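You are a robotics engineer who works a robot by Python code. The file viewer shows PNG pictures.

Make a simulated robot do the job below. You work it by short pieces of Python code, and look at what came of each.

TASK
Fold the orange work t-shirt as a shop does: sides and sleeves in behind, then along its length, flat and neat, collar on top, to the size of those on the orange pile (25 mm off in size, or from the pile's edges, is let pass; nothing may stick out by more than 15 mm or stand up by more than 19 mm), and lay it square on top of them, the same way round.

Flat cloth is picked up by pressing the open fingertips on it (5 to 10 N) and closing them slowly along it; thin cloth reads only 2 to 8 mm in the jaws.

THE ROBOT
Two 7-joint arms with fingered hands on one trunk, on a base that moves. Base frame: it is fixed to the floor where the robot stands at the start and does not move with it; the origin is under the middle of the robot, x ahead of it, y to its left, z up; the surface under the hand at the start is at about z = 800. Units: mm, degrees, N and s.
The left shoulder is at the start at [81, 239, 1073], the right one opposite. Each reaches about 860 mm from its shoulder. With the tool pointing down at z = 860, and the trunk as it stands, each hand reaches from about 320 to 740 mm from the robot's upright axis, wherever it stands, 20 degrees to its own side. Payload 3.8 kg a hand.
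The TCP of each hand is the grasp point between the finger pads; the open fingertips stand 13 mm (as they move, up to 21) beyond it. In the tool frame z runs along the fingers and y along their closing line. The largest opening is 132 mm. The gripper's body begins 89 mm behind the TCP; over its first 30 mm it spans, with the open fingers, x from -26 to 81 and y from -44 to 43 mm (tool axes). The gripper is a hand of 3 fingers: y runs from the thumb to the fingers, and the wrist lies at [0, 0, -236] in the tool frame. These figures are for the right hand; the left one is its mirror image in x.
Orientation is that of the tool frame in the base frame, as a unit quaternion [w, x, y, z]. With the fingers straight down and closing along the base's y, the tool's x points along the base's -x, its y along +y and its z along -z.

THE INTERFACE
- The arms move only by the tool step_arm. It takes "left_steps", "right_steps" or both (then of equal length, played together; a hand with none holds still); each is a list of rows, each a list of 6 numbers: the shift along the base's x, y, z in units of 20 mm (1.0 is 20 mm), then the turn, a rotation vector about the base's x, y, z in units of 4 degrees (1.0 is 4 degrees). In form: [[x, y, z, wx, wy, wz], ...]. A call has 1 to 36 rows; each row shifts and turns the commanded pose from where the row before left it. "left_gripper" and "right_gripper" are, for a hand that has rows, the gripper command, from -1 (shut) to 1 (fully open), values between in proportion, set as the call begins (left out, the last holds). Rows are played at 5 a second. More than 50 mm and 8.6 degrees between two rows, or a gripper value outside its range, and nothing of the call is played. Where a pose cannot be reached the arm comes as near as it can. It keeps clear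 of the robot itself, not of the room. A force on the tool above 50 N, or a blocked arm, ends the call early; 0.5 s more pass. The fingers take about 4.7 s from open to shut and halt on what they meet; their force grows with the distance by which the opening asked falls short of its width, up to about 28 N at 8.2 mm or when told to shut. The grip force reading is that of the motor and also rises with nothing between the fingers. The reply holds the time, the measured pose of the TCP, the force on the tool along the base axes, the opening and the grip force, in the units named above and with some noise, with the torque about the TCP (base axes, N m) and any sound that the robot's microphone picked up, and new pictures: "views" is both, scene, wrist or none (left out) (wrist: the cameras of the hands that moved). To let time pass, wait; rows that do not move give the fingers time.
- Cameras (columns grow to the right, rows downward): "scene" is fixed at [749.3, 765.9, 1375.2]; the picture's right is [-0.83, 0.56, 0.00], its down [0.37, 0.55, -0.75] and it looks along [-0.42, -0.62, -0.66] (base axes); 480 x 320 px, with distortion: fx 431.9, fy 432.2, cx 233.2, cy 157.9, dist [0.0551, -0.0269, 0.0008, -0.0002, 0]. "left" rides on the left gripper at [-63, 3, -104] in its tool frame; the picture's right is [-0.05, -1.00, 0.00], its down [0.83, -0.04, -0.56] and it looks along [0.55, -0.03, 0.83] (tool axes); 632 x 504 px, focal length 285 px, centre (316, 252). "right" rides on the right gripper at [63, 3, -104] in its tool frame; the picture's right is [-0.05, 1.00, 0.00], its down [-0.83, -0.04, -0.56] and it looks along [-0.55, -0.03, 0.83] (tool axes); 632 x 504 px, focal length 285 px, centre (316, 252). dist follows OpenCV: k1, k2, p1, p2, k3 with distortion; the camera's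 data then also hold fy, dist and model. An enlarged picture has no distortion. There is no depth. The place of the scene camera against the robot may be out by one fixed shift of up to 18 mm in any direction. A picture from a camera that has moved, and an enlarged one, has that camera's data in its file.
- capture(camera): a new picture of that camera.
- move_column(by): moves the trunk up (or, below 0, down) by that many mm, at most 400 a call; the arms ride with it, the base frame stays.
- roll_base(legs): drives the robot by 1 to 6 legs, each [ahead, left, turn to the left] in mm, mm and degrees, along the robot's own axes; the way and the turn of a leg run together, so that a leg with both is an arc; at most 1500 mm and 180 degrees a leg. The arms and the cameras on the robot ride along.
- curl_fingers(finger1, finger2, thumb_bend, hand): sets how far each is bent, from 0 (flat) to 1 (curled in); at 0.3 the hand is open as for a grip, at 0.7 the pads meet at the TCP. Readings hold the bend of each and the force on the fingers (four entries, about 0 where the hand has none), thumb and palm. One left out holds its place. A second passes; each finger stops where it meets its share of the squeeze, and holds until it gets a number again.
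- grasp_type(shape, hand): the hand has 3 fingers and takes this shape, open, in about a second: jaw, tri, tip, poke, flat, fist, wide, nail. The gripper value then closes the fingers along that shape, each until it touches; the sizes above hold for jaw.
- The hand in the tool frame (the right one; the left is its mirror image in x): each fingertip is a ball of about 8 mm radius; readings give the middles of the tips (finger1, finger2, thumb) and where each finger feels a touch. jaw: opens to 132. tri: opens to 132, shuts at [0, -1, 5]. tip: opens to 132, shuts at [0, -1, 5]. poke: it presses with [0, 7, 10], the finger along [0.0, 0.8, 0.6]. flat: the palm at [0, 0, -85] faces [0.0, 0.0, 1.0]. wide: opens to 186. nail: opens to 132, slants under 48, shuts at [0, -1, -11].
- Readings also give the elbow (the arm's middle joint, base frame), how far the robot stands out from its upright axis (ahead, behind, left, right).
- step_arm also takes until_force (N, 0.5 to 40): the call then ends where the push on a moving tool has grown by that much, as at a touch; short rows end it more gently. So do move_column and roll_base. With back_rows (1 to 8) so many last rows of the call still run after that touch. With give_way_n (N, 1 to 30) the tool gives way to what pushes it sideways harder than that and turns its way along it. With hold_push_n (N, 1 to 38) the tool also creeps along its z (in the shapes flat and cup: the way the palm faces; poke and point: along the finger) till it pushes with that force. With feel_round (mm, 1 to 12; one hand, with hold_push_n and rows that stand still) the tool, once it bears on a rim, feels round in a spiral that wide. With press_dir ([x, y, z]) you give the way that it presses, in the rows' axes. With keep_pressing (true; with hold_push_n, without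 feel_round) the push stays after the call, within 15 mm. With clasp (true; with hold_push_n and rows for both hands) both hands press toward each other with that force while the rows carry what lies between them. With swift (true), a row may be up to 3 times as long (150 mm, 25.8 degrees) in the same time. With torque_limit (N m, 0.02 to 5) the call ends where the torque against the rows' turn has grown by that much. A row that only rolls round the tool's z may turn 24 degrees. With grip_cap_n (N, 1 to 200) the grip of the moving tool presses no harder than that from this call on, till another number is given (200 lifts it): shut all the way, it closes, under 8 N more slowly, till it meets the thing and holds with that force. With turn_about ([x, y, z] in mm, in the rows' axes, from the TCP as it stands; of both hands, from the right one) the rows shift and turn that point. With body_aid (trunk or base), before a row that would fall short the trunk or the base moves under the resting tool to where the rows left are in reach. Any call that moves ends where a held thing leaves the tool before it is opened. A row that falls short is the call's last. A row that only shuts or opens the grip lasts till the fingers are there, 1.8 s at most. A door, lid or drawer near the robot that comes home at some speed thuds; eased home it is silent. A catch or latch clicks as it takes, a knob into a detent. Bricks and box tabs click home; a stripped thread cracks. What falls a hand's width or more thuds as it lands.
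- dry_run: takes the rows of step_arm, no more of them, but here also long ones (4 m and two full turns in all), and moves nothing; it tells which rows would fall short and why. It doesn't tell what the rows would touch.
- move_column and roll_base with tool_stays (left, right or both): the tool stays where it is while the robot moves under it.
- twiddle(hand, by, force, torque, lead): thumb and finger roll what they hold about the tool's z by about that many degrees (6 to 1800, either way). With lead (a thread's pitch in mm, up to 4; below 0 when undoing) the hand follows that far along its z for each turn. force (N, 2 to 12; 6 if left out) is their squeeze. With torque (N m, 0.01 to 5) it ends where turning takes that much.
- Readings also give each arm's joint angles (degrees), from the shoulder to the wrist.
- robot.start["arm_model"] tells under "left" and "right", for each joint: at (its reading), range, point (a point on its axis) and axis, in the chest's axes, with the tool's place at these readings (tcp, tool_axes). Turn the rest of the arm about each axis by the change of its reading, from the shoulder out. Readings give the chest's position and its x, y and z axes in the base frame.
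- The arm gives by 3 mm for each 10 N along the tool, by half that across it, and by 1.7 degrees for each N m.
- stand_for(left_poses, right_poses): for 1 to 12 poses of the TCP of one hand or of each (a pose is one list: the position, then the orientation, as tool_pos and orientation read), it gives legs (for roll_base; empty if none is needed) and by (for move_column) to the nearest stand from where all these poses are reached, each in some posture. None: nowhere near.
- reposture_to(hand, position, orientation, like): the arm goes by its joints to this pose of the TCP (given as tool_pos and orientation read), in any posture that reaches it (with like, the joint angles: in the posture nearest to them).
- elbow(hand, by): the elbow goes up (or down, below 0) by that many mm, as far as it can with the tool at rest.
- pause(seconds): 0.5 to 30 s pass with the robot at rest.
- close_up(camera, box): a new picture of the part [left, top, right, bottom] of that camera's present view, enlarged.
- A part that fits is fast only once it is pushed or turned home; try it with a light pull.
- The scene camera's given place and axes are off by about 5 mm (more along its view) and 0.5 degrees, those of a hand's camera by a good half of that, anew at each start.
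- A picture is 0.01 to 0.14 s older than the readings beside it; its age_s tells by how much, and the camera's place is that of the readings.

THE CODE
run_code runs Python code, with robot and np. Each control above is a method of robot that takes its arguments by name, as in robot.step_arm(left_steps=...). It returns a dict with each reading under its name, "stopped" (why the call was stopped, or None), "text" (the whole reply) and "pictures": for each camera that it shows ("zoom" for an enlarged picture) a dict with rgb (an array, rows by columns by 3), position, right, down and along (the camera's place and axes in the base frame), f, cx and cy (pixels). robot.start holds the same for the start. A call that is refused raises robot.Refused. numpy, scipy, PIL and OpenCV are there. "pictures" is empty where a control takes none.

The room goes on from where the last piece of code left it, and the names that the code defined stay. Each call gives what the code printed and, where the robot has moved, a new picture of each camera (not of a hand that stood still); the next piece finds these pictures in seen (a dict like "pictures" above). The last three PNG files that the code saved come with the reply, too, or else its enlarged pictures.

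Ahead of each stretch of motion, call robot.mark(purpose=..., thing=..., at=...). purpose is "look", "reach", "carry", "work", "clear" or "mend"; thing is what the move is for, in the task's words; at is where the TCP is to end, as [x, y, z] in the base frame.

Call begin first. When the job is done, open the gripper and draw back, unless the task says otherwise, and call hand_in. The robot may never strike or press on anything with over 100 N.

Request:
begin()

```text
The code runs in /workdir/runs/start0.
time: 0.0
left_tool_pos: [366.5, 400.4, 1021.3]
left_orientation: [0.004, -0.001, 1.0, 0.0]
left_force: [0.0, 0.0, 0.0]
left_torque: [0.0, 0.0, 0.0]
left_width: 131.9
left_gripper_force: 0.0
left_shape: jaw
left_bend: [0.3, 0.3, 0.3]
left_finger forces: [0.1, 0.0, 0.1, 0.0, 0.1, 0.1]
left_fingertips: [[-11.8, 73.9, 4.5], [12.3, 74.0, 4.7], [0.2, -74.0, 3.6]]
left_joint angles: [71.8, 120.3, -28.0, 117.1, -59.4, 94.7, -59.3]
left_elbow: [98.1, 529.1, 1216.1]
right_tool_pos: [436.9, 22.6, 999.4]
right_orientation: [-0.003, -0.002, 1.0, -0.003]
right_force: [0.0, 0.0, 0.0]
right_torque: [0.0, 0.0, 0.0]
right_width: 131.9
right_gripper_force: 0.0
right_shape: jaw
right_bend: [0.3, 0.3, 0.3]
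right_finger forces: [0.0, 0.1, 0.0, 0.0, 0.0, 0.1]
right_fingertips: [[12.0, 73.5, 4.9], [-11.9, 74.4, 5.2], [0.2, -75.4, 4.3]]
right_joint angles: [129.4, 40.0, -70.5, 96.1, 108.0, -97.6, -3.5]
right_elbow: [392.9, -268.0, 1189.1]
trunk travel left (down, up): [-379.0, 102.0]
robot x, y, heading: [-2.6, 0.8, -0.1]
stands out: [490.0, 280.0, 610.0, 320.0]
chest position: [40.0, -0.1, 1078.9]
chest axes: [[0.8965, 0.0, -0.443], [0.0, 1.0, 0.0], [0.443, 0.0, 0.8965]]
at 0 s; pictures: scene, right, left
```

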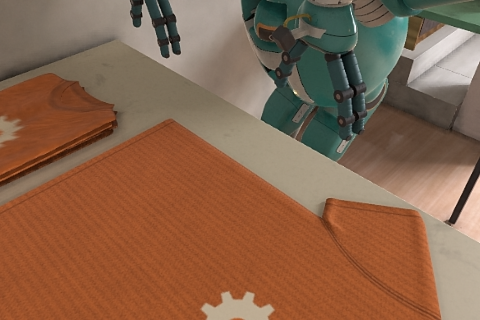

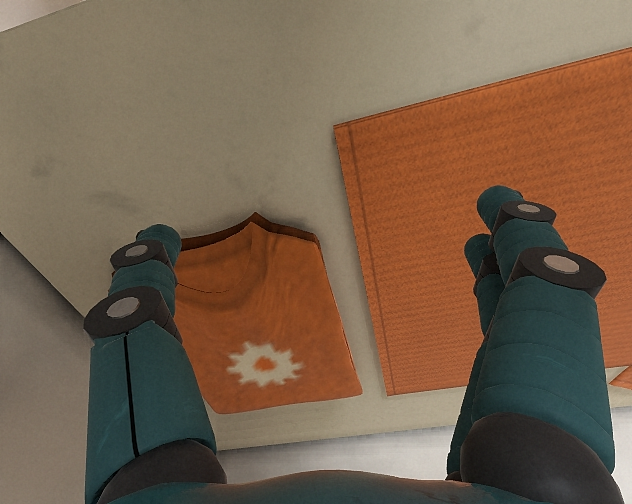

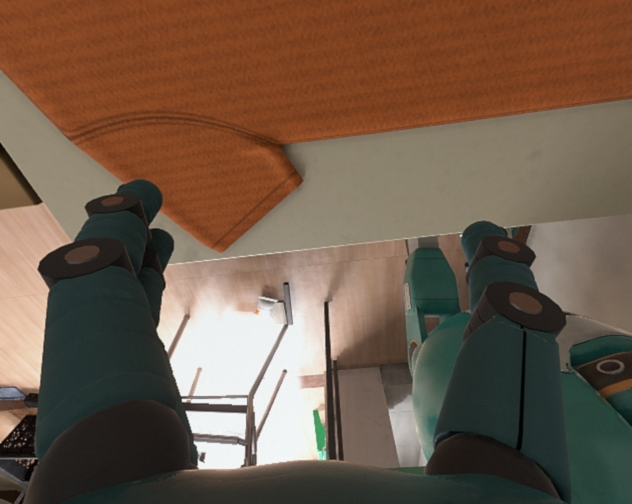

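```python
import json, os
print(robot.start.keys())
for k,v in robot.start['pictures'].items():
    print(k,{a:(b if a!='rgb' else b.shape) for a,b in v.items()})
print(json.dumps(robot.start['arm_model'],default=str))
print([m for m in dir(robot) if not m.startswith('_')])
print(os.listdir('.'))
```

```text
dict_keys(['stopped', 'text', 'time', 'left_tool_pos', 'left_orientation', 'left_force', 'left_torque', 'left_width', 'left_gripper_force', 'left_shape', 'left_bend', 'left_finger forces', 'left_fingertips', 'left_joint angles', 'left_elbow', 'right_tool_pos', 'right_orientation', 'right_force', 'right_torque', 'right_width', 'right_gripper_force', 'right_shape', 'right_bend', 'right_finger forces', 'right_fingertips', 'right_joint angles', 'right_elbow', 'trunk travel left (down, up)', 'robot x, y, heading', 'stands out', 'chest position', 'chest axes', 'pictures', 'arm_model'])
scene {'position': array([ 749.3,  765.9, 1375.2]), 'right': array([-0.8293,  0.5589,  0.    ]), 'down': array([ 0.3674,  0.5452, -0.7535]), 'along': array([-0.4211, -0.6248, -0.6575]), 'f': 431.9, 'cx': 233.2, 'cy': 157.9, 'fy': 432.2, 'dist': array([ 0.0551, -0.0269,  0.0008, -0.0002,  0.    ]), 'model': 'radial', 'age_s': 0.097, 'rgb': (320, 480, 3)}
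right {'position': array([ 374.1,   26. , 1104.8]), 'right': array([ 0.0485,  0.9988, -0.0054]), 'down': array([ 0.8329, -0.0375,  0.5521]), 'along': array([ 0.5512, -0.0314, -0.8338]), 'f': 285.1, 'cx': 316.0, 'cy': 252.0, 'age_s': 0.101, 'rgb': (504, 632, 3)}
left {'position': array([ 428.7,  403.8, 1126. ]), 'right': array([ 5.360e-02, -9.986e-01,  7.000e-04]), 'down': array([-0.8349, -0.0445,  0.5486]), 'along': array([-0.5478, -0.03  , -0.8361]), 'f': 285.1, 'cx': 316.0, 'cy': 252.0, 'age_s': 0.104, 'rgb': (504, 632, 3)}
{"left": {"at": [71.84, 120.32, -27.97, 117.09, -59.38, 94.7, -59.34], "range": [[-66.0, 170.0], [-23.0, 147.0], [-147.0, 147.0], [2.0, 144.0], [-164.0, 164.0], [-115.0, 115.0], [-172.0, 172.0]], "point": [[20.0, 173.9, 0.0], [39.4, 238.8, 13.4], [18.5, 326.7, 47.8], [-9.2, 528.9, 148.6], [64.1, 503.2, 211.1], [211.8, 400.6, 304.0], [236.5, 400.6, 254.8]], "axis": [[0.0, -0.9553, -0.2955], [0.3117, -0.2808, 0.9078], [0.2159, -0.9094, -0.3554], [0.6711, 0.4026, -0.6225], [-0.7298, 0.5068, -0.4589], [0.4543, 0.8611, 0.2285], [-0.4495, 0.0001, 0.8933]], "slides": [false, false, false, false, false, false, false], "tcp": [318.0, 400.6, 92.8], "tool_axes": [[-0.8933, -0.0017, -0.4495], [-0.0015, 1.0, -0.0008], [0.4495, -0.0001, -0.8933]]}, "right": {"at": [129.37, 40.04, -70.46, 96.1, 108.05, -97.62, -3.46], "range": [[-66.0, 170.0], [-23.0, 147.0], [-147.0, 147.0], [2.0, 144.0], [-164.0, 164.0], [-115.0, 115.0], [-172.0, 172.0]], "point": [[20.0, -173.9, 0.0], [35.8, -233.1, 31.8], [104.7, -252.2, 97.0], [267.6, -268.2, 255.1], [288.2, -176.6, 288.9], [287.2, 23.7, 317.1], [311.3, 23.5, 267.7]], "axis": [[0.0, -0.9553, 0.2955], [0.6343, -0.2285, -0.7386], [0.7124, -0.1983, 0.6731], [-0.6982, -0.1035, 0.7084], [-0.0053, 0.9902, 0.1395], [0.897, -0.057, 0.4384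], [0.4388, -0.0051, -0.8986]], "slides": [false, false, false, false, false, false, false], "tcp": [390.9, 22.5, 104.7], "tool_axes": [[-0.8986, -0.0034, -0.4388], [-0.0008, 1.0, -0.0061], [0.4388, -0.0051, -0.8986]]}}
['Refused', 'start']
['now.json', '.link', '.new', '.mark', '.shown', 'printed.txt', 'pics']
at 0 s; pictures: none, as the robot has not moved
```

```python
import cv2
from PIL import Image, ImageDraw
from scipy.spatial.transform import Rotation as Rot
def proj(cam,P):
    P=np.asarray(P,float); d=P-cam['position']
    x=d@cam['right']; y=d@cam['down']; z=d@cam['along']
    zz=np.where(z>1e-6,z,np.nan)
    u=x/zz; v=y/zz
    if 'dist' in cam and cam.get('dist') is not None:
        k1,k2,p1,p2,k3=cam['dist']; r2=u*u+v*v
        ok=r2<1.2
        rad=1+k1*r2+k2*r2**2+k3*r2**3
        u,v=u*rad+2*p1*u*v+p2*(r2+2*u*u), v*rad+p1*(r2+2*v*v)+2*p2*u*v
        u=np.where(ok,u,np.nan)
    return np.stack([cam['cx']+cam['f']*u, cam['cy']+cam.get('fy',cam['f'])*v],-1)
def ray(cam,px):
    u=(px[0]-cam['cx'])/cam['f']; v=(px[1]-cam['cy'])/cam.get('fy',cam['f'])
    if 'dist' in cam and cam.get('dist') is not None:
        K=np.array([[cam['f'],0,cam['cx']],[0,cam.get('fy',cam['f']),cam['cy']],[0,0,1]])
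        u,v=cv2.undistortPoints(np.array([[px]],float),K,np.array(cam['dist']))[0,0]
    d=u*cam['right']+v*cam['down']+cam['along']
    return d/np.linalg.norm(d)
def hit(cam,px,z=800):
    d=ray(cam,px); return cam['position']+d*(z-cam['position'][2])/d[2]
def ortho(cam,z=800,xr=(100,1100),yr=(-600,800),s=1.0):
    # up = +x, left = +y
    xs=np.arange(xr[1],xr[0],-1/s); ys=np.arange(yr[1],yr[0],-1/s)
    X,Y=np.meshgrid(xs,ys,indexing='ij')
    uv=proj(cam,np.stack([X,Y,np.full_like(X,z)],-1))
    uv=np.nan_to_num(uv,nan=-10).astype(np.float32)
    return cv2.remap(np.ascontiguousarray(cam['rgb']),uv[...,0],uv[...,1],cv2.INTER_CUBIC)
def grid(img,xr,yr,s,step=100,col=(0,255,255)):
    im=Image.fromarray(img); d=ImageDraw.Draw(im,'RGBA')
    for x in range(int(np.ceil(xr[0]/step)*step),int(xr[1])+1,step):
        r=(xr[1]-x)*s; d.line([(0,r),(im.width,r)],fill=col+(80,)); d.text((2,r+1),str(x),fill=(255,255,255))
    for y in range(int(np.ceil(yr[0]/step)*step),int(yr[1])+1,step):
        c=(yr[1]-y)*s; d.line([(c,0),(c,im.height)],fill=col+(80,)); d.text((c+2,2),str(y),fill=(255,255,255))
    return im
def top(cam,name,z=800,xr=(100,1100),yr=(-600,800),s=0.8,step=100):
    im=grid(ortho(cam,z,xr,yr,s),xr,yr,s,step); im.save(name); return im
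S0=robot.start['pictures']
for k in S0: top(S0[k],f'top_{k}.png')
```

```text
at 0 s; pictures: top_scene.png, top_right.png, top_left.png
```

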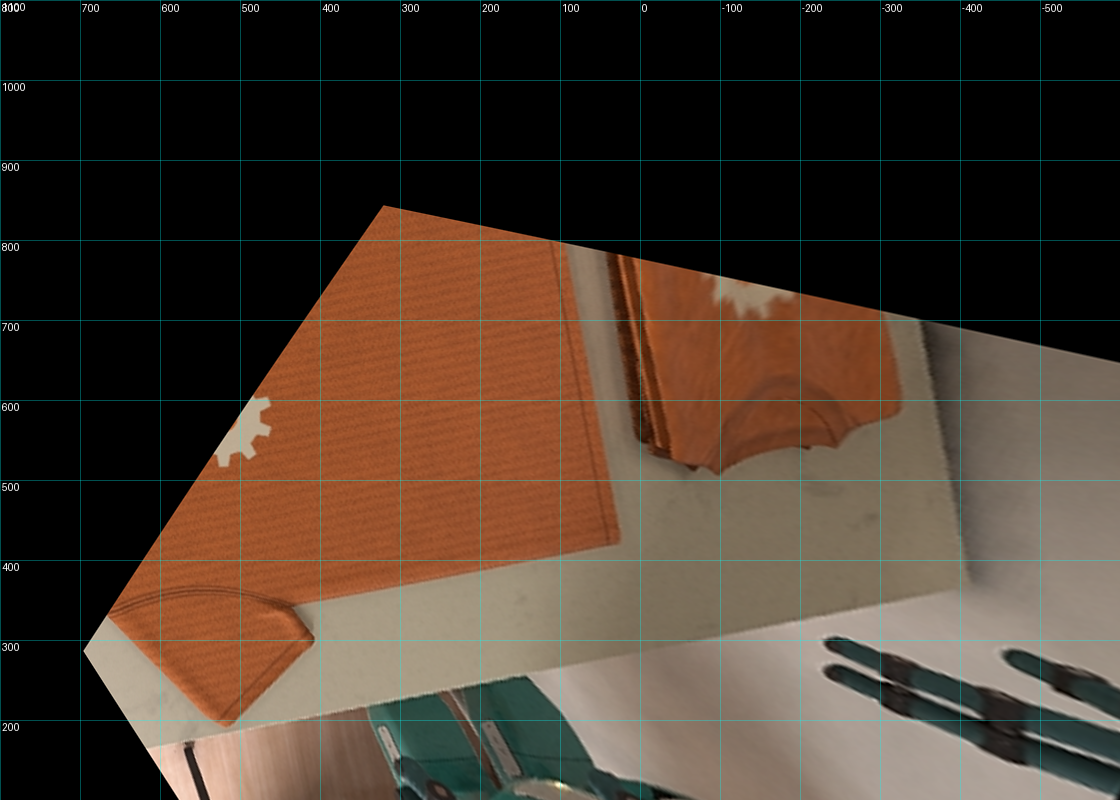

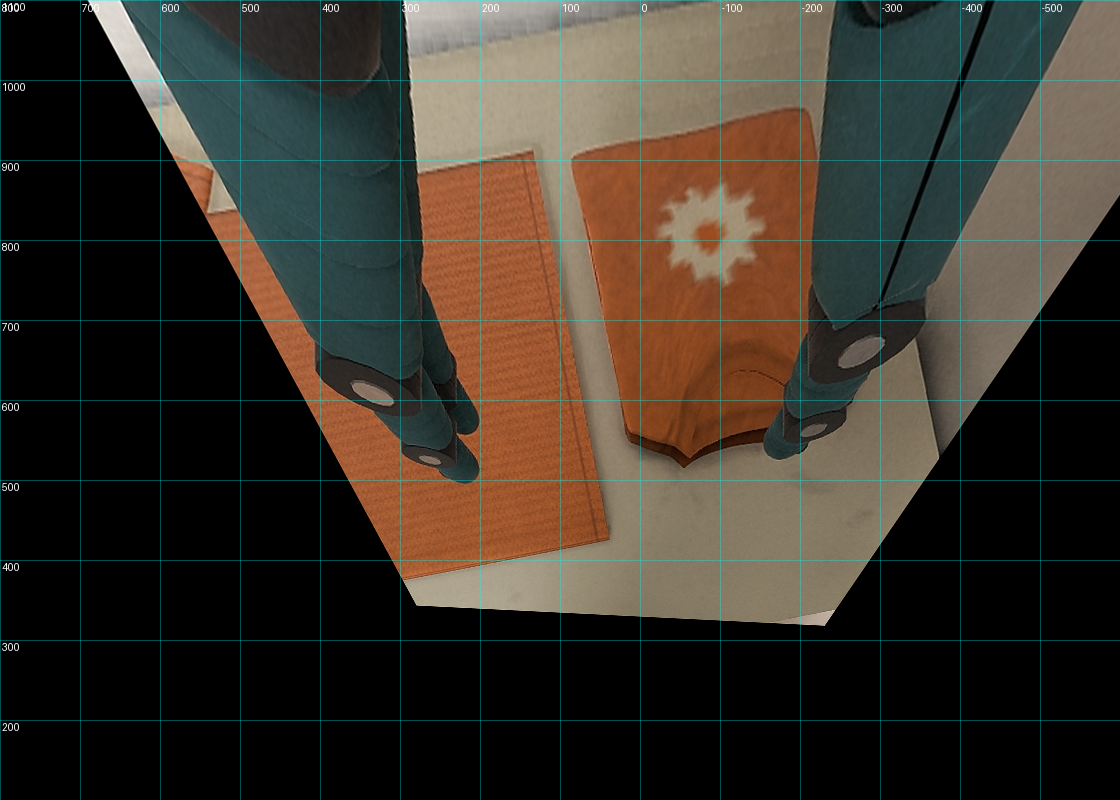

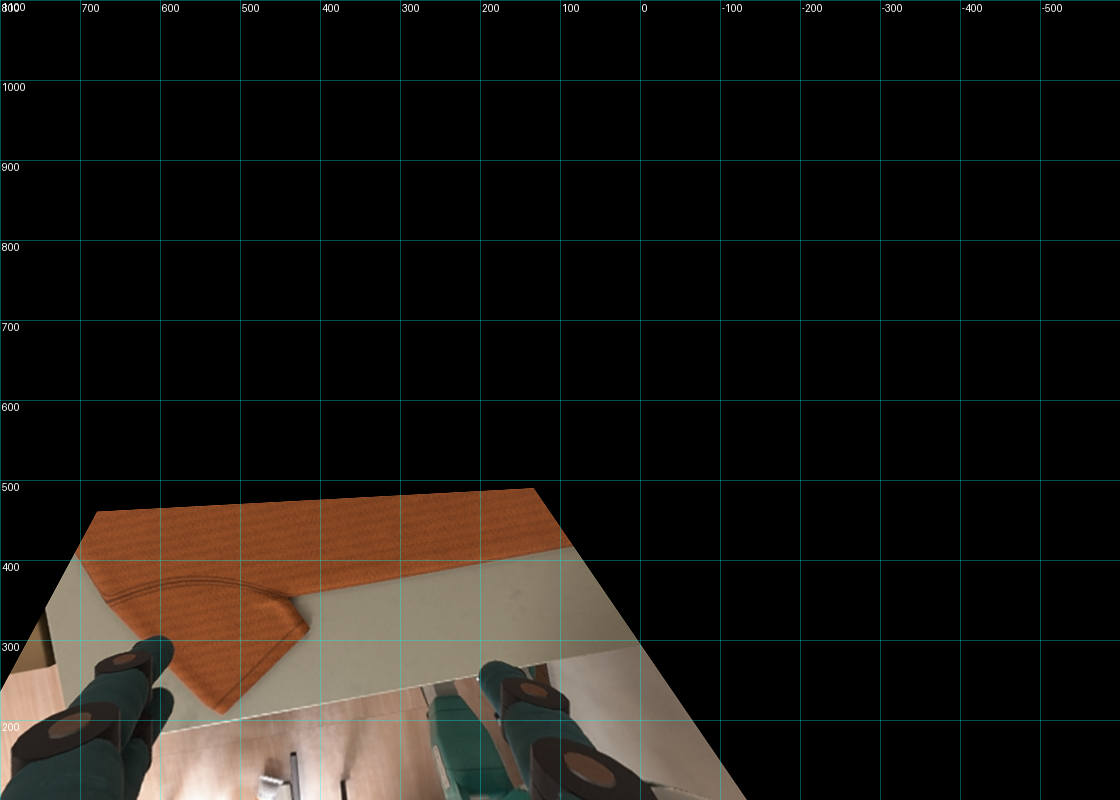

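```python
Z={}
Z['a']=robot.close_up(camera='scene',box=[0,60,150,190])['pictures']['zoom']
Z['b']=robot.close_up(camera='right',box=[160,190,400,430])['pictures']['zoom']
Z['c']=robot.close_up(camera='scene',box=[180,170,480,320])['pictures']['zoom']
for k in Z: print(k,Z[k]['rgb'].shape,Z[k]['f'])
```

```text
a (320, 480, 3) 1068.1
b (504, 632, 3) 598.8
c (320, 480, 3) 699.4
at 0 s; pictures: 002_zoom.png, 003_zoom.png, 004_zoom.png
```

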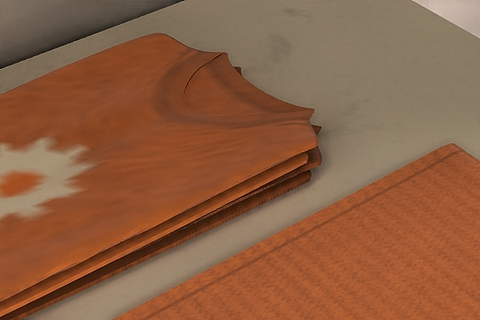

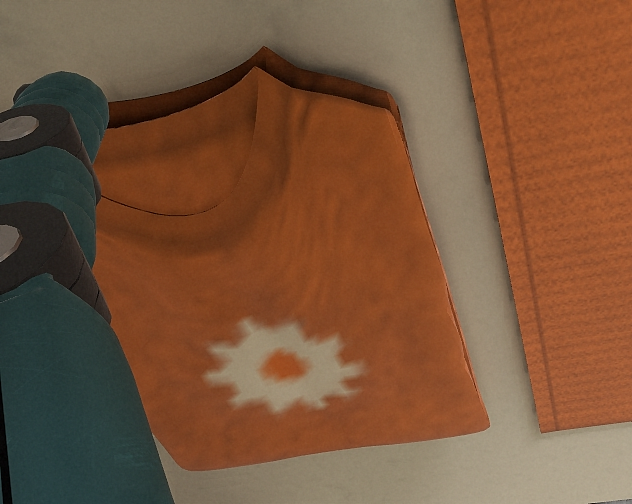

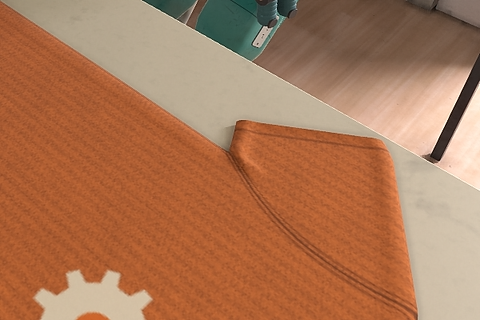

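```python
def tri(obs):
    A=np.zeros((3,3)); b=np.zeros(3)
    for cam,px in obs:
        d=ray(cam,px); M=np.eye(3)-np.outer(d,d); A+=M; b+=M@cam['position']
    P=np.linalg.solve(A,b)
    return P.round(1),[round(float(np.linalg.norm(np.cross(P-c['position'],ray(c,p)))),1) for c,p in obs]
print('hem near corner',tri([(Z['a'],(453,143)),(S0['right'],(334,125))]))
print('collar tip top',tri([(Z['a'],(315,109)),(Z['b'],(258,67))]))
print('collar tip low',tri([(Z['a'],(322,127)),(Z['b'],(265,46))]))
print('shoulder top',tri([(Z['a'],(317,141)),(Z['b'],(389,109))]))
print('sleeve tip',tri([(S0['scene'],(419,210)),(S0['left'],(222,252))]))
print('sleeve cuff low',tri([(S0['scene'],(328,198)),(S0['left'],(303,181))]))
Z['d']=robot.close_up(camera='scene',box=[220,0,480,180])['pictures']['zoom']
Z['e']=robot.close_up(camera='left',box=[330,200,632,504])['pictures']['zoom']
Z['f']=robot.close_up(camera='left',box=[0,100,340,504])['pictures']['zoom']
```

```text
hem near corner (array([425.2,  38.9, 808.2]), [0.8, 0.8])
collar tip top (array([515.8, -52.5, 827.5]), [0.9, 0.9])
collar tip low (array([513.3, -52. , 807.1]), [0.6, 0.6])
shoulder top (array([537.9,  14.2, 840.1]), [2.0, 2.0])
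sleeve tip (array([204.7, 521.5, 807.8]), [7.6, 7.6])
sleeve cuff low (array([314.4, 414.8, 813.1]), [4.6, 4.6])
at 0 s; pictures: 005_zoom.png, 006_zoom.png, 007_zoom.png
```

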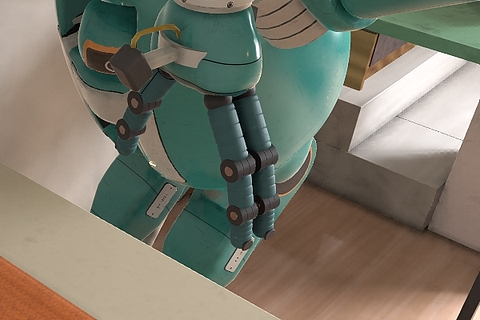

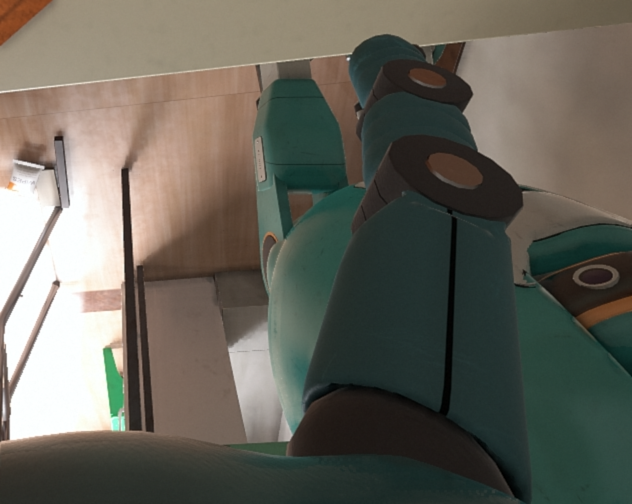

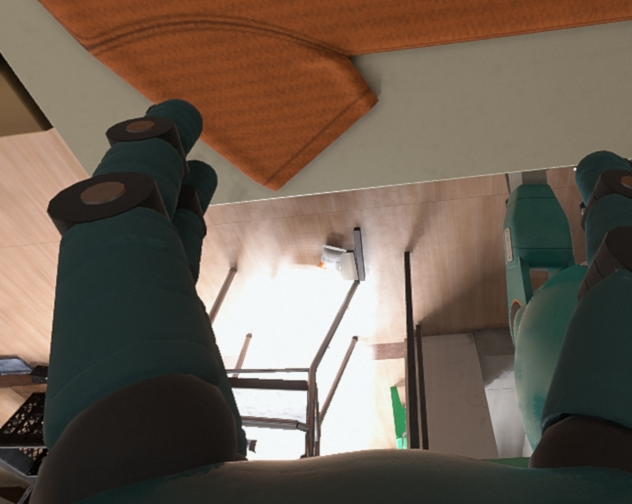

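```python
print('scene leg foot',hit(S0['scene'],(449,223),0).round())
for p in [(327,302),(336,360),(287,283),(290,325),(189,316),(197,370),(285,371),(380,368),(410,362)]:
    print(p,hit(S0['left'],p,0).round())
print(tri([(S0['scene'],(449,223)),(S0['left'],(327,302))]))
top(S0['left'],'floor_left.png',z=0,xr=(-1500,700),yr=(-600,1800),s=0.4,step=200)
top(S0['scene'],'floor_scene.png',z=0,xr=(-1500,700),yr=(-600,1800),s=0.4,step=200)
# table frame
a=hit(S0['right'],(334,125),804); b=hit(S0['right'],(387,396),804); print(a,b,np.degrees(np.arctan2(*(b-a)[[1,0]])),np.linalg.norm(b-a))
a=hit(S0['scene'],(172,119),804); b=hit(S0['scene'],(322,218),804); print(a,b,np.degrees(np.arctan2(*(b-a)[[1,0]]))-90)
a=hit(S0['scene'],(118,39),800); b=hit(S0['scene'],(479,242),800); print(a,b,np.degrees(np.arctan2(*(b-a)[[1,0]]))-90)
a=hit(S0['left'],(631,215),800); b=hit(S0['left'],(170,264),800); print(a,b,np.degrees(np.arctan2(*(b-a)[[1,0]]))-90)
```

```text
scene leg foot [-637.  287.    0.]
(327, 302) [-625.  288.    0.]
(336, 360) [-1113.   194.     0.]
(287, 283) [-505.  501.    0.]
(290, 325) [-812.  484.    0.]
(189, 316) [-770. 1043.    0.]
(197, 370) [-1263.  1085.     0.]
(285, 371) [-1244.   515.     0.]
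(380, 368) [-1180.   -97.     0.]
(410, 362) [-1109.  -275.     0.]
(array([-625.1,  288.9,    5.9]), [4.4, 4.4])
[425.13213447  39.46947435 804.        ] [906.15726713 133.2782421  804.        ] 11.035226461190536 490.08699549534333
[423.10946448  36.70537648 804.        ] [344.34720394 439.96504456 804.        ] 11.05154004903926
[ 364.77252976 -408.24698285  800.        ] [164.19594799 617.03178645 800.        ] 11.069048703665828
[291.9647148   -1.68589686 800.        ] [184.05400784 595.98935819 800.        ] 10.234535320466833
at 0 s; pictures: floor_left.png, floor_scene.png
```

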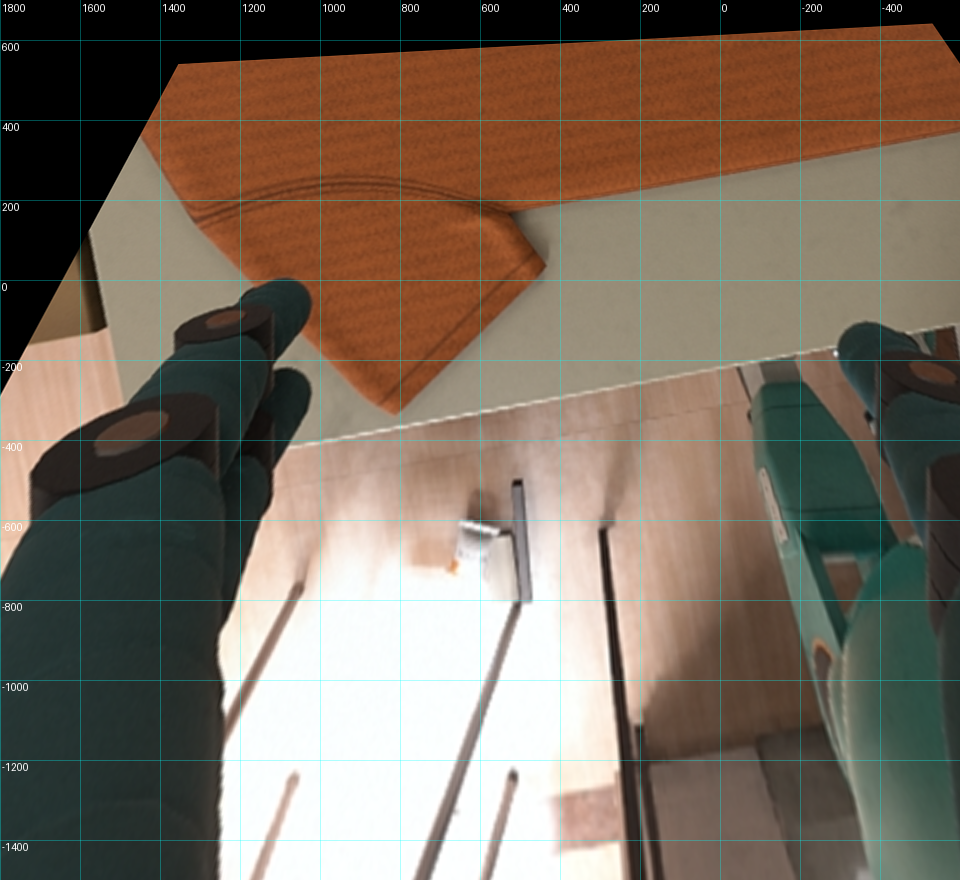

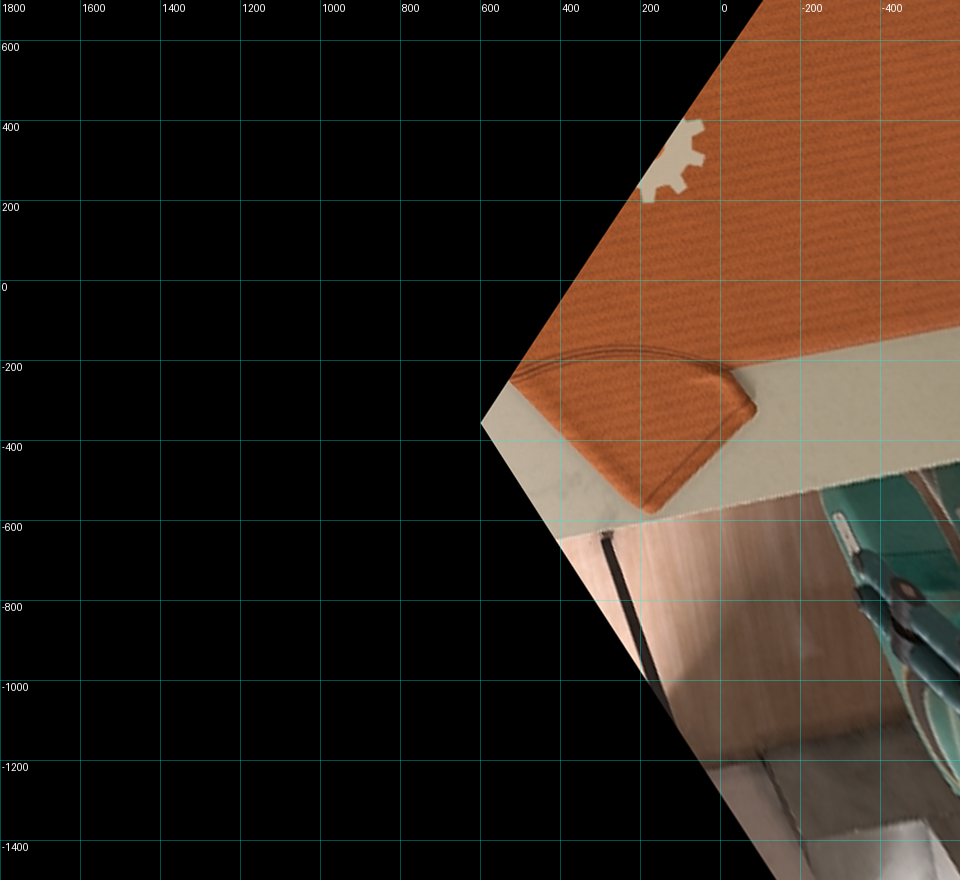

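```python
def hity(cam,px,y=0):
    d=ray(cam,px); return cam['position']+d*(y-cam['position'][1])/d[1]
for p in [(152,165),(100,115),(85,100),(135,150),(190,188),(80,60),(60,30)]:
    print(p,hity(Z['d'],p,0).round(),hity(Z['d'],p,-40).round())
print('knee plate L',tri([(Z['d'],(238,257)),(Z['e'],(259,158))]))
TH=np.radians(11.05)
U=np.array([np.cos(TH),np.sin(TH),0]); V=np.array([-np.sin(TH),np.cos(TH),0]); W=np.array([0,0,1.])
def T(u,v,z): return u*U+v*V+z*W
def toT(P): P=np.asarray(P,float); return np.array([P@U,P@V,P[2]])
for n,c,p,z in [('hem near',S0['right'],(334,125),804),('hem far',S0['right'],(387,396),804),('far armpit',S0['right'],(611,383),804),('armpit',S0['left'],(283,145),804),('armpit s',S0['scene'],(322,218),804),('cuff low',S0['left'],(303,181),804),('cuff tip',S0['left'],(222,252),804),('shoulder',S0['left'],(73,141),804),('shoulder s',S0['scene'],(439,317),804),('sh line',S0['left'],(0,70),804),('table left',S0['left'],(0,143),800),('table left2',S0['left'],(42,201),800),('table far',S0['right'],(300,444),800),('table right',S0['right'],(40,275),800),('gear',S0['scene'],(236,328),804)]:
    print(n,toT(hit(c,p,z)).round())
for n,p in [('collar tip',(258,67)),('shoulder',(389,109)),('bottom L',(488,426)),('bottom R',(185,470)),('gear',(284,366)),('neck',(185,215))]:
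    print(n,toT(hit(Z['b'],p,835)).round())
for n,p in [('collar tip L',(315,109)),('shoulder L',(317,141)),('collar tip R',(227,53)),('shoulder R',(160,33)),('gear',(17,183))]:
    print(n,toT(hit(Z['a'],p,835)).round())
print(robot.stand_for.__doc__)
```

```text
(152, 165) [ 22.   0. 709.] [-16. -40. 674.]
(100, 115) [133.   0. 832.] [101. -40. 803.]
(85, 100) [161.   0. 864.] [130. -40. 837.]
(135, 150) [ 60.   0. 750.] [ 25. -40. 717.]
(190, 188) [-72.   0. 629.] [-115.  -40.  590.]
(80, 60) [172.  -0. 925.] [141. -40. 901.]
(60, 30) [205.   0. 974.] [176. -40. 953.]
knee plate L (array([-36.3, 154.3, 597.3]), [2.5, 2.5])
hem near [425. -43. 804.]
hem far [915. -43. 804.]
far armpit [965. 353. 804.]
armpit [431. 359. 804.]
armpit s [422. 366. 804.]
cuff low [389. 345. 804.]
cuff tip [307. 469. 804.]
shoulder [467. 582. 804.]
shoulder s [455. 588. 804.]
sh line [536. 612. 804.]
table left [475. 666. 800.]
table left2 [407. 665. 800.]
table far [1077. -260.  800.]
table right [ 516. -471.  800.]
gear [668. 400. 804.]
collar tip [ 492. -147.  835.]
shoulder [532. -88. 835.]
bottom L [840. -83. 835.]
bottom R [ 847. -349.  835.]
gear [ 728. -216.  835.]
neck [ 575. -225.  835.]
collar tip L [ 502. -141.  835.]
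shoulder L [528. -98. 835.]
collar tip R [ 508. -283.  835.]
shoulder R [ 535. -363.  835.]
gear [ 735. -222.  835.]
None
at 0 s; pictures: none, as the robot has not moved
```

```python
from scipy.spatial.transform import Slerp
from scipy.interpolate import PchipInterpolator
ST=dict(robot.start)
def upd(r):
    for k,v in r.items():
        if k not in('pictures','text'): ST[k]=v
    return r
def q2R(q): return Rot.from_quat([q[1],q[2],q[3],q[0]])
def R2q(R): x,y,z,w=R.as_quat(); return [w,x,y,z]
def pose(h): return np.array(ST[h+'_tool_pos'],float), q2R(ST[h+'_orientation'])
DOWN=q2R([0,0,1,0])
def ori(yaw,tilt=None):
    """fingers down, turned by yaw about z from the start orientation; tilt = rotation vector (deg, base axes) applied after"""
    R=Rot.from_euler('z',yaw,degrees=True)*DOWN
    if tilt is not None: R=Rot.from_rotvec(np.radians(tilt))*R
    return R
def path(start,wps,n,ease=True,ts=None):
    P=np.array([start[0]]+[w[0] for w in wps],float); Rs=Rot.concatenate([start[1]]+[w[1] for w in wps])
    if ts is None:
        d=[max(np.linalg.norm(P[i+1]-P[i]),5.5*np.degrees((Rs[i+1]*Rs[i].inv()).magnitude()),1e-3) for i in range(len(P)-1)]
        ts=np.r_[0,np.cumsum(d)]
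    ts=np.array(ts,float); ts/=ts[-1]
    s=np.linspace(0,1,n+1)
    if ease: s=0.45*s+0.55*(3*s**2-2*s**3)
    s=np.clip(s,0,1)
    PP=PchipInterpolator(ts,P)(s) if len(P)>2 else P[0]+np.outer(s,P[1]-P[0])
    return PP,Slerp(ts,Rs)(s)
def rows_of(PP,RR):
    return [list(np.r_[(PP[i+1]-PP[i])/20,np.degrees((RR[i+1]*RR[i].inv()).as_rotvec())/4].round(4)) for i in range(len(PP)-1)]
def mk(h,wps,n,**k): return [[float(x) for x in r] for r in rows_of(*path(pose(h),wps,n,**k))]
def mx(rows): a=np.array(rows); return round(np.linalg.norm(a[:,:3],axis=1).max()*20,1),round(np.linalg.norm(a[:,3:],axis=1).max()*4,1)
def gv(w): return float(np.clip(w/66-1,-1,1))
def show(r=None):
    if r is not None: upd(r); print('t',ST['time'],'stopped',r['stopped'])
    for h in('left','right'):
        print(h,'uvz',toT(ST[h+'_tool_pos']).round(1),'F',toT(ST[h+'_force']).round(1),'w',ST[h+'_width'],'gf',ST[h+'_gripper_force'],'ff',ST[h+'_finger forces'],'J',ST[h+'_joint angles'])
L=mk('left',[(np.array([520,320,1020.]),ori(90))],16); R_=mk('right',[(np.array([520,-320,1020.]),ori(90))],16)
print(mx(L),mx(R_))
print(robot.dry_run(left_steps=L,right_steps=R_)['text'])
```

```text
(np.float64(13.8), np.float64(7.1)) (np.float64(28.0), np.float64(7.1))
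every row is in reach
left fingertips at the last pose, as now bent (base frame): [[446.0, 332.0, 1015.0], [446.0, 308.0, 1015.0], [595.0, 320.0, 1016.0]]
right fingertips at the last pose, as now bent (base frame): [[446.0, -332.0, 1015.0], [446.0, -308.0, 1015.0], [595.0, -320.0, 1016.0]]
at 0 s; pictures: scene
```

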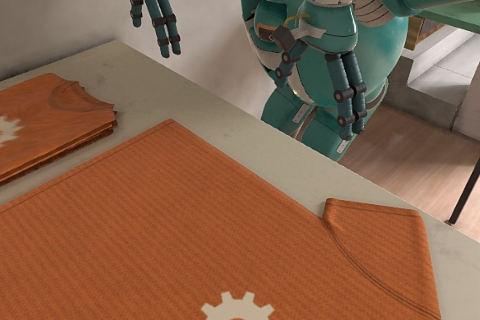

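```python
robot.mark(purpose='reach',thing='orange work t-shirt',at=[float(x) for x in T(437,306,1000)])
d=T(-10,283,0)[:2]-np.array([-2.6,0.8]); a=np.radians(-5.5)
leg=[d[0]*np.cos(a)-d[1]*np.sin(a), d[0]*np.sin(a)+d[1]*np.cos(a), 11.15]
print(leg)
r=robot.roll_base(legs=[[float(x) for x in leg]]); show(r); print(r['text'])
```

```text
[np.float64(-34.81193298719106), np.float64(279.6606868747339), 11.15]
t 2.9 stopped None
left uvz [ 354.7  685.2 1021.3] F [-0.2  0.2  0.1] w 131.9 gf 0.2 ff [0.0, 0.0, 0.1, 0.2, 0.0, 0.0] J [71.9, 120.4, -28.0, 117.1, -59.4, 94.7, -59.4]
right uvz [427.1 307.7 999.6] F [ 0.1 -0.2 -0.1] w 131.9 gf 0.1 ff [0.0, 0.0, 0.1, 0.0, 0.0, 0.0] J [129.4, 40.0, -70.5, 96.1, 108.0, -97.7, -3.5]
time: 2.9
left_tool_pos: [216.8, 740.5, 1021.3]
left_orientation: [0.004, -0.099, 0.995, 0.0]
left_force: [-0.2, 0.2, 0.1]
left_torque: [-0.02, -0.01, -0.01]
left_width: 131.9
left_gripper_force: 0.2
left_shape: jaw
left_bend: [0.3, 0.3, 0.3]
left_finger forces: [0.0, 0.0, 0.1, 0.2, 0.0, 0.0]
left_fingertips: [[-11.8, 73.9, 4.5], [12.3, 74.0, 4.7], [0.2, -74.0, 3.6]]
left_joint angles: [71.9, 120.4, -28.0, 117.1, -59.4, 94.7, -59.4]
left_elbow: [-71.1, 813.0, 1216.0]
right_tool_pos: [360.2, 383.9, 999.6]
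right_orientation: [-0.002, -0.1, 0.995, -0.004]
right_force: [0.1, -0.2, -0.1]
right_torque: [0.04, 0.02, 0.0]
right_width: 131.9
right_gripper_force: 0.1
right_shape: jaw
right_bend: [0.3, 0.3, 0.3]
right_finger forces: [0.0, 0.0, 0.1, 0.0, 0.0, 0.0]
right_fingertips: [[12.0, 73.5, 4.9], [-11.9, 74.4, 5.2], [0.2, -75.4, 4.3]]
right_joint angles: [129.4, 40.0, -70.5, 96.1, 108.0, -97.7, -3.5]
right_elbow: [375.0, 90.0, 1189.1]
trunk travel left (down, up): [-379.0, 102.0]
robot x, y, heading: [-63.0, 272.5, 11.3]
stands out: [490.0, 280.0, 610.0, 320.0]
chest position: [-24.4, 283.8, 1078.9]
chest axes: [[0.8793, 0.1758, -0.4426], [-0.1964, 0.9805, -0.0007], [0.4339, 0.0875, 0.8967]]
at 3 s; pictures: scene, right, left
```

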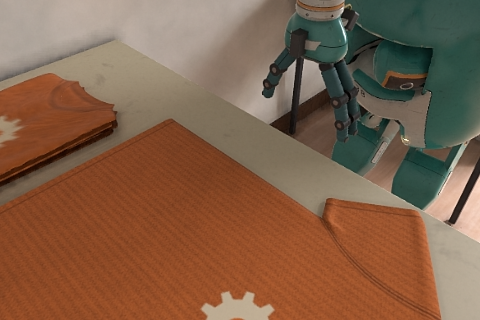

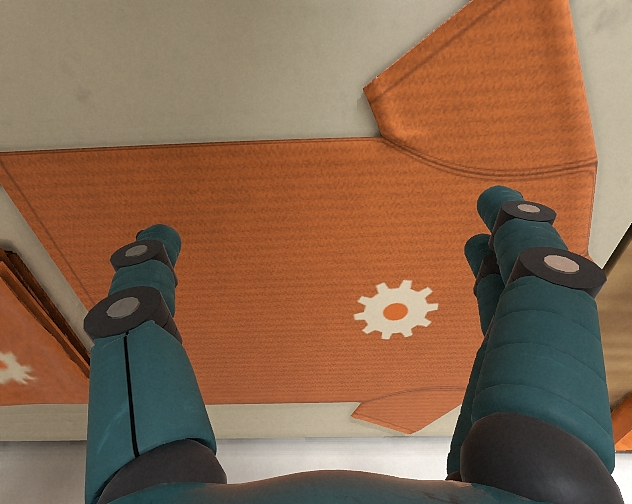

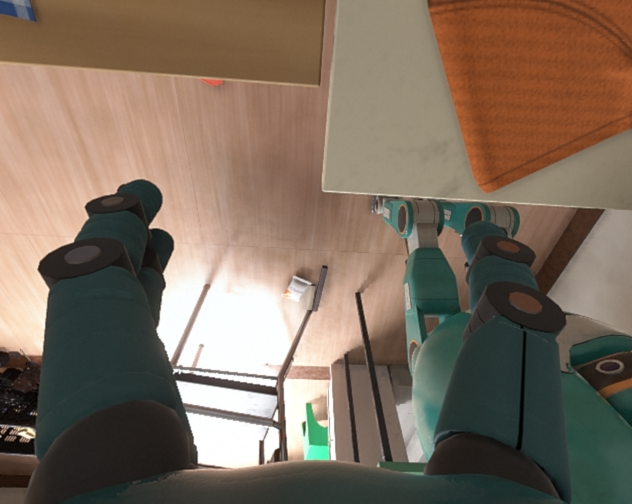

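```python
def orthoT(cam,z,ur,vr,s):
    us=np.arange(ur[1],ur[0],-1/s); vs=np.arange(vr[1],vr[0],-1/s)
    A,B=np.meshgrid(us,vs,indexing='ij')
    P=A[...,None]*U+B[...,None]*V+z*W
    uv=np.nan_to_num(proj(cam,P),nan=-10).astype(np.float32)
    return cv2.remap(np.ascontiguousarray(cam['rgb']),uv[...,0],uv[...,1],cv2.INTER_CUBIC)
def topT(cam,name,z=804,ur=(200,1120),vr=(-500,750),s=0.9,step=100):
    im=grid(orthoT(cam,z,ur,vr,s),ur,vr,s,step); im.save(name); return im
def hT(cam,p,z=804): return toT(hit(cam,p,z)).round()
S1=dict(seen)
for p in [(280,135),(325,104)]: print('skirting',hT(S1['scene'],p,0))
for p in [(550,292),(603,210)]: print('skirting L',hT(S1['left'],p,0))
for n,p in [('near hem',(0,153)),('armpit',(381,137)),('cuff low',(363,89)),('shoulder',(597,161)),('gear',(395,311)),('far armpit',(362,402)),('far cuff low',(352,415)),('far tip',(409,434)),('table far',(300,439))]:
    print(n,hT(S1['right'],p))
print('table corner',hT(S1['left'],(322,191),800))
topT(S1['right'],'t_right.png')
z=robot.close_up(camera='right',box=[500,140,632,330])
z=robot.close_up(camera='right',box=[0,230,130,450]); Z['g']=z['pictures']['zoom']
```

```text
skirting [-530. -462.    0.]
skirting [-925. -466.    0.]
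skirting L [-498. -589.    0.]
skirting L [ -32. -581.    0.]
near hem [428. -22. 804.]
armpit [429. 371. 804.]
cuff low [386. 351. 804.]
shoulder [462. 597. 804.]
gear [671. 411. 804.]
far armpit [916. 374. 804.]
far cuff low [964. 356. 804.]
far tip [1048.  482.  804.]
table far [1064.  242.  804.]
table corner [292. 674. 800.]
at 3 s; pictures: t_right.png
```

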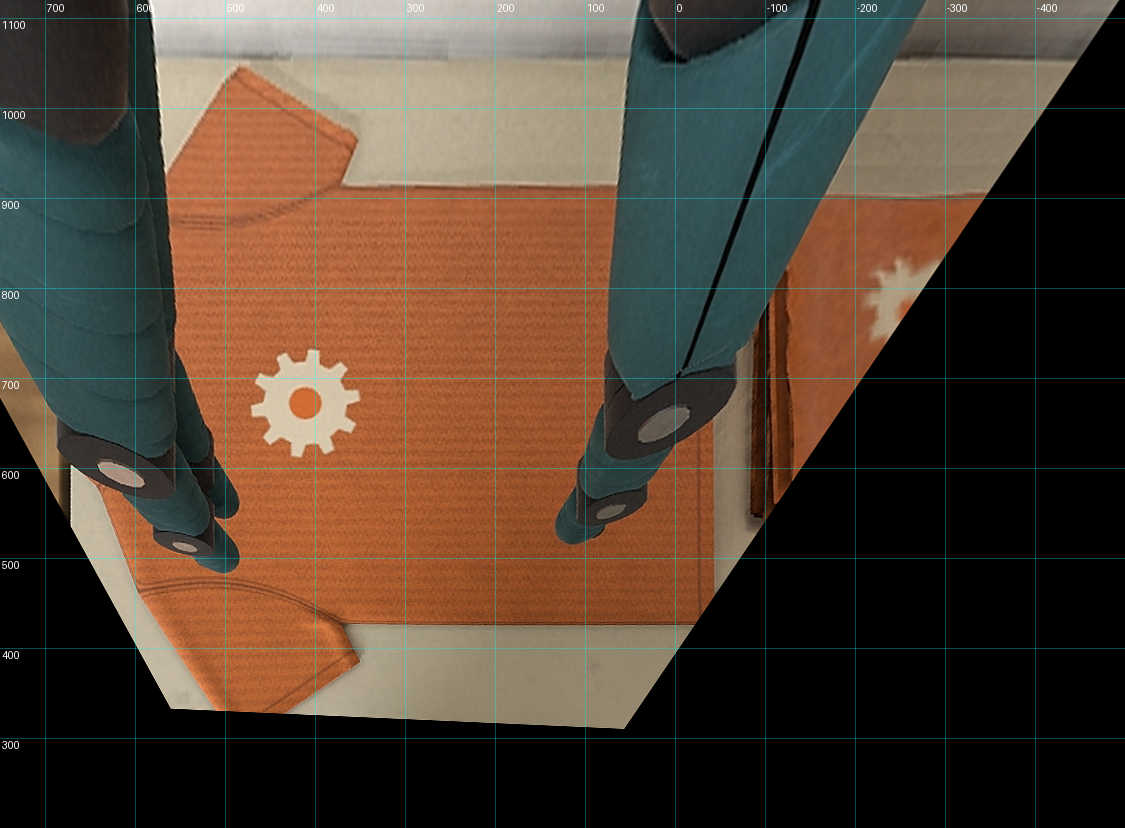

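```python
Y0=11.05
def step(L=None,R=None,lg=None,rg=None,quiet=False,**k):
    a={}
    if L is not None: a['left_steps']=L
    if R is not None: a['right_steps']=R
    if lg is not None: a['left_gripper']=gv(lg)
    if rg is not None: a['right_gripper']=gv(rg)
    r=robot.step_arm(**a,**k); upd(r)
    if not quiet: show(r)
    return r
def dry(L=None,R=None):
    a={}
    if L is not None: a['left_steps']=L
    if R is not None: a['right_steps']=R
    t=robot.dry_run(**a)['text']; return '\n'.join(l for l in t.split('\n') if 'fingertips' not in l)
pl=T(535,600,985); pr=T(535,-20,985)
L=mk('left',[(pl,ori(Y0+90))],16); R_=mk('right',[(pr,ori(Y0+90))],16)
print(mx(L),mx(R_),dry(L,R_))
robot.mark(purpose='reach',thing='orange work t-shirt: near shoulder and hem',at=[float(x) for x in pl])
r=step(L,R_,lg=56,rg=56)
```

```text
(np.float64(16.1), np.float64(7.1)) (np.float64(27.4), np.float64(7.1)) every row is in reach
t 7.2 stopped None
left uvz [535.1 600.3 984.9] F [ 0.1  0.1 -0.1] w 55.4 gf 0.0 ff [0.1, 0.1, 0.1, 0.0, 0.0, 0.1] J [107.1, 77.3, -58.3, 88.5, -81.7, 105.2, 37.8]
right uvz [535.1 -20.2 984.7] F [-0.2 -0.2  0.4] w 56.3 gf 0.0 ff [0.1, 0.0, 0.0, 0.0, 0.0, 0.0] J [109.0, 77.0, -60.8, 89.6, 99.5, -104.2, -139.7]
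at 7 s; pictures: scene, right, left
```

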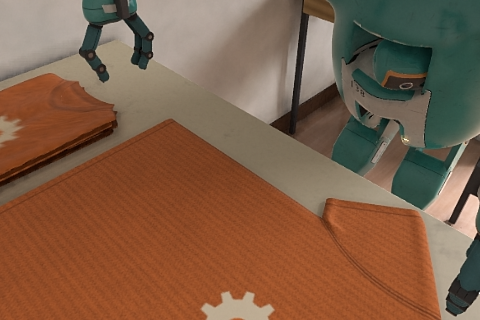

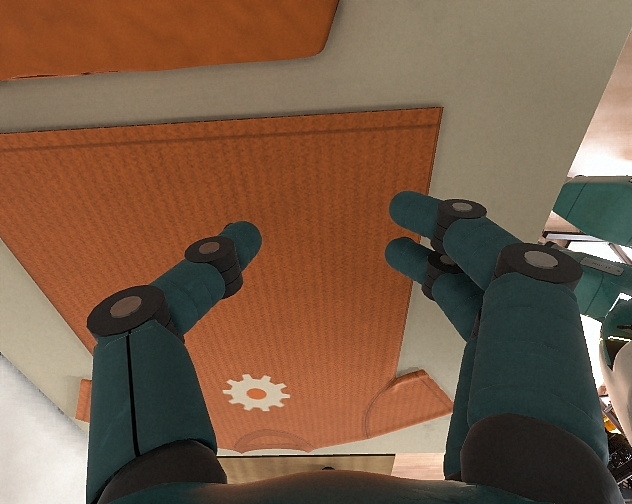

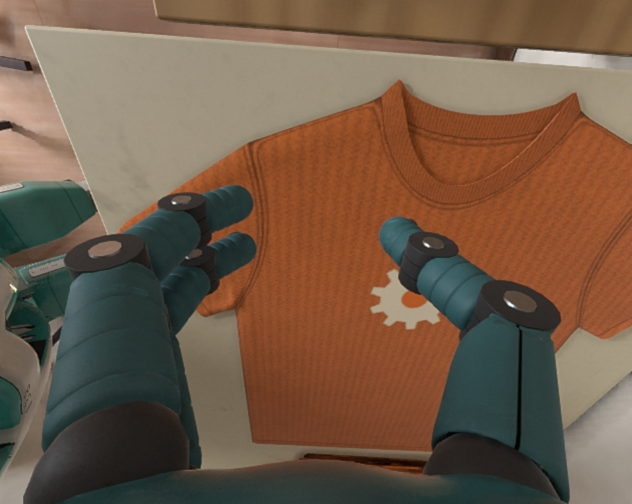

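```python
S2=dict(seen)
topT(S2['left'],'t_left.png',ur=(250,1000),vr=(-100,720),s=1.2,step=50)
topT(S2['right'],'t_right.png',ur=(250,1000),vr=(-200,620),s=1.2,step=50)
for n,p in [('collar tip near',(400,80)),('collar tip far',(576,93)),('neck base near',(381,98)),('neck base far',(581,112)),('shoulder near',(248,141)),('back neck',(484,116)),('hem near',(252,443))]:
    print(n,hT(S2['left'],p))
print('hem near',hT(S2['right'],(443,107)),hT(S2['right'],(0,133)))
print('hem near tri',toT(tri([(S2['right'],(443,107)),(S0['right'],(334,125))])[0]))
print('gear tri',toT(tri([(S2['right'],(257,393)),(S1['right'],(395,311))])[0]))
print('pile shoulder',toT(tri([(S2['right'],(323,53)),(Z['b'],(389,109))])[0]),tri([(S2['right'],(323,53)),(Z['b'],(389,109))])[1])
print('shoulder tri',toT(tri([(S2['left'],(248,141)),(S1['right'],(597,161))])[0]))
z=robot.close_up(camera='right',box=[250,0,480,160])
```

```text
collar tip near [605. 653. 804.]
collar tip far [762. 651. 804.]
neck base near [592. 638. 804.]
neck base far [775. 636. 804.]
shoulder near [471. 596. 804.]
back neck [688. 629. 804.]
hem near [428. -37. 804.]
hem near [419. -43. 804.] [831. -43. 804.]
hem near tri [423.00839323 -43.48228667 813.7       ]
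gear tri [665.65176958 409.10211642 805.4       ]
pile shoulder [526.22794701 -87.27787684 844.5       ] [0.3, 0.3]
shoulder tri [466.46521471 596.96218764 801.3       ]
at 7 s; pictures: t_left.png, t_right.png
```

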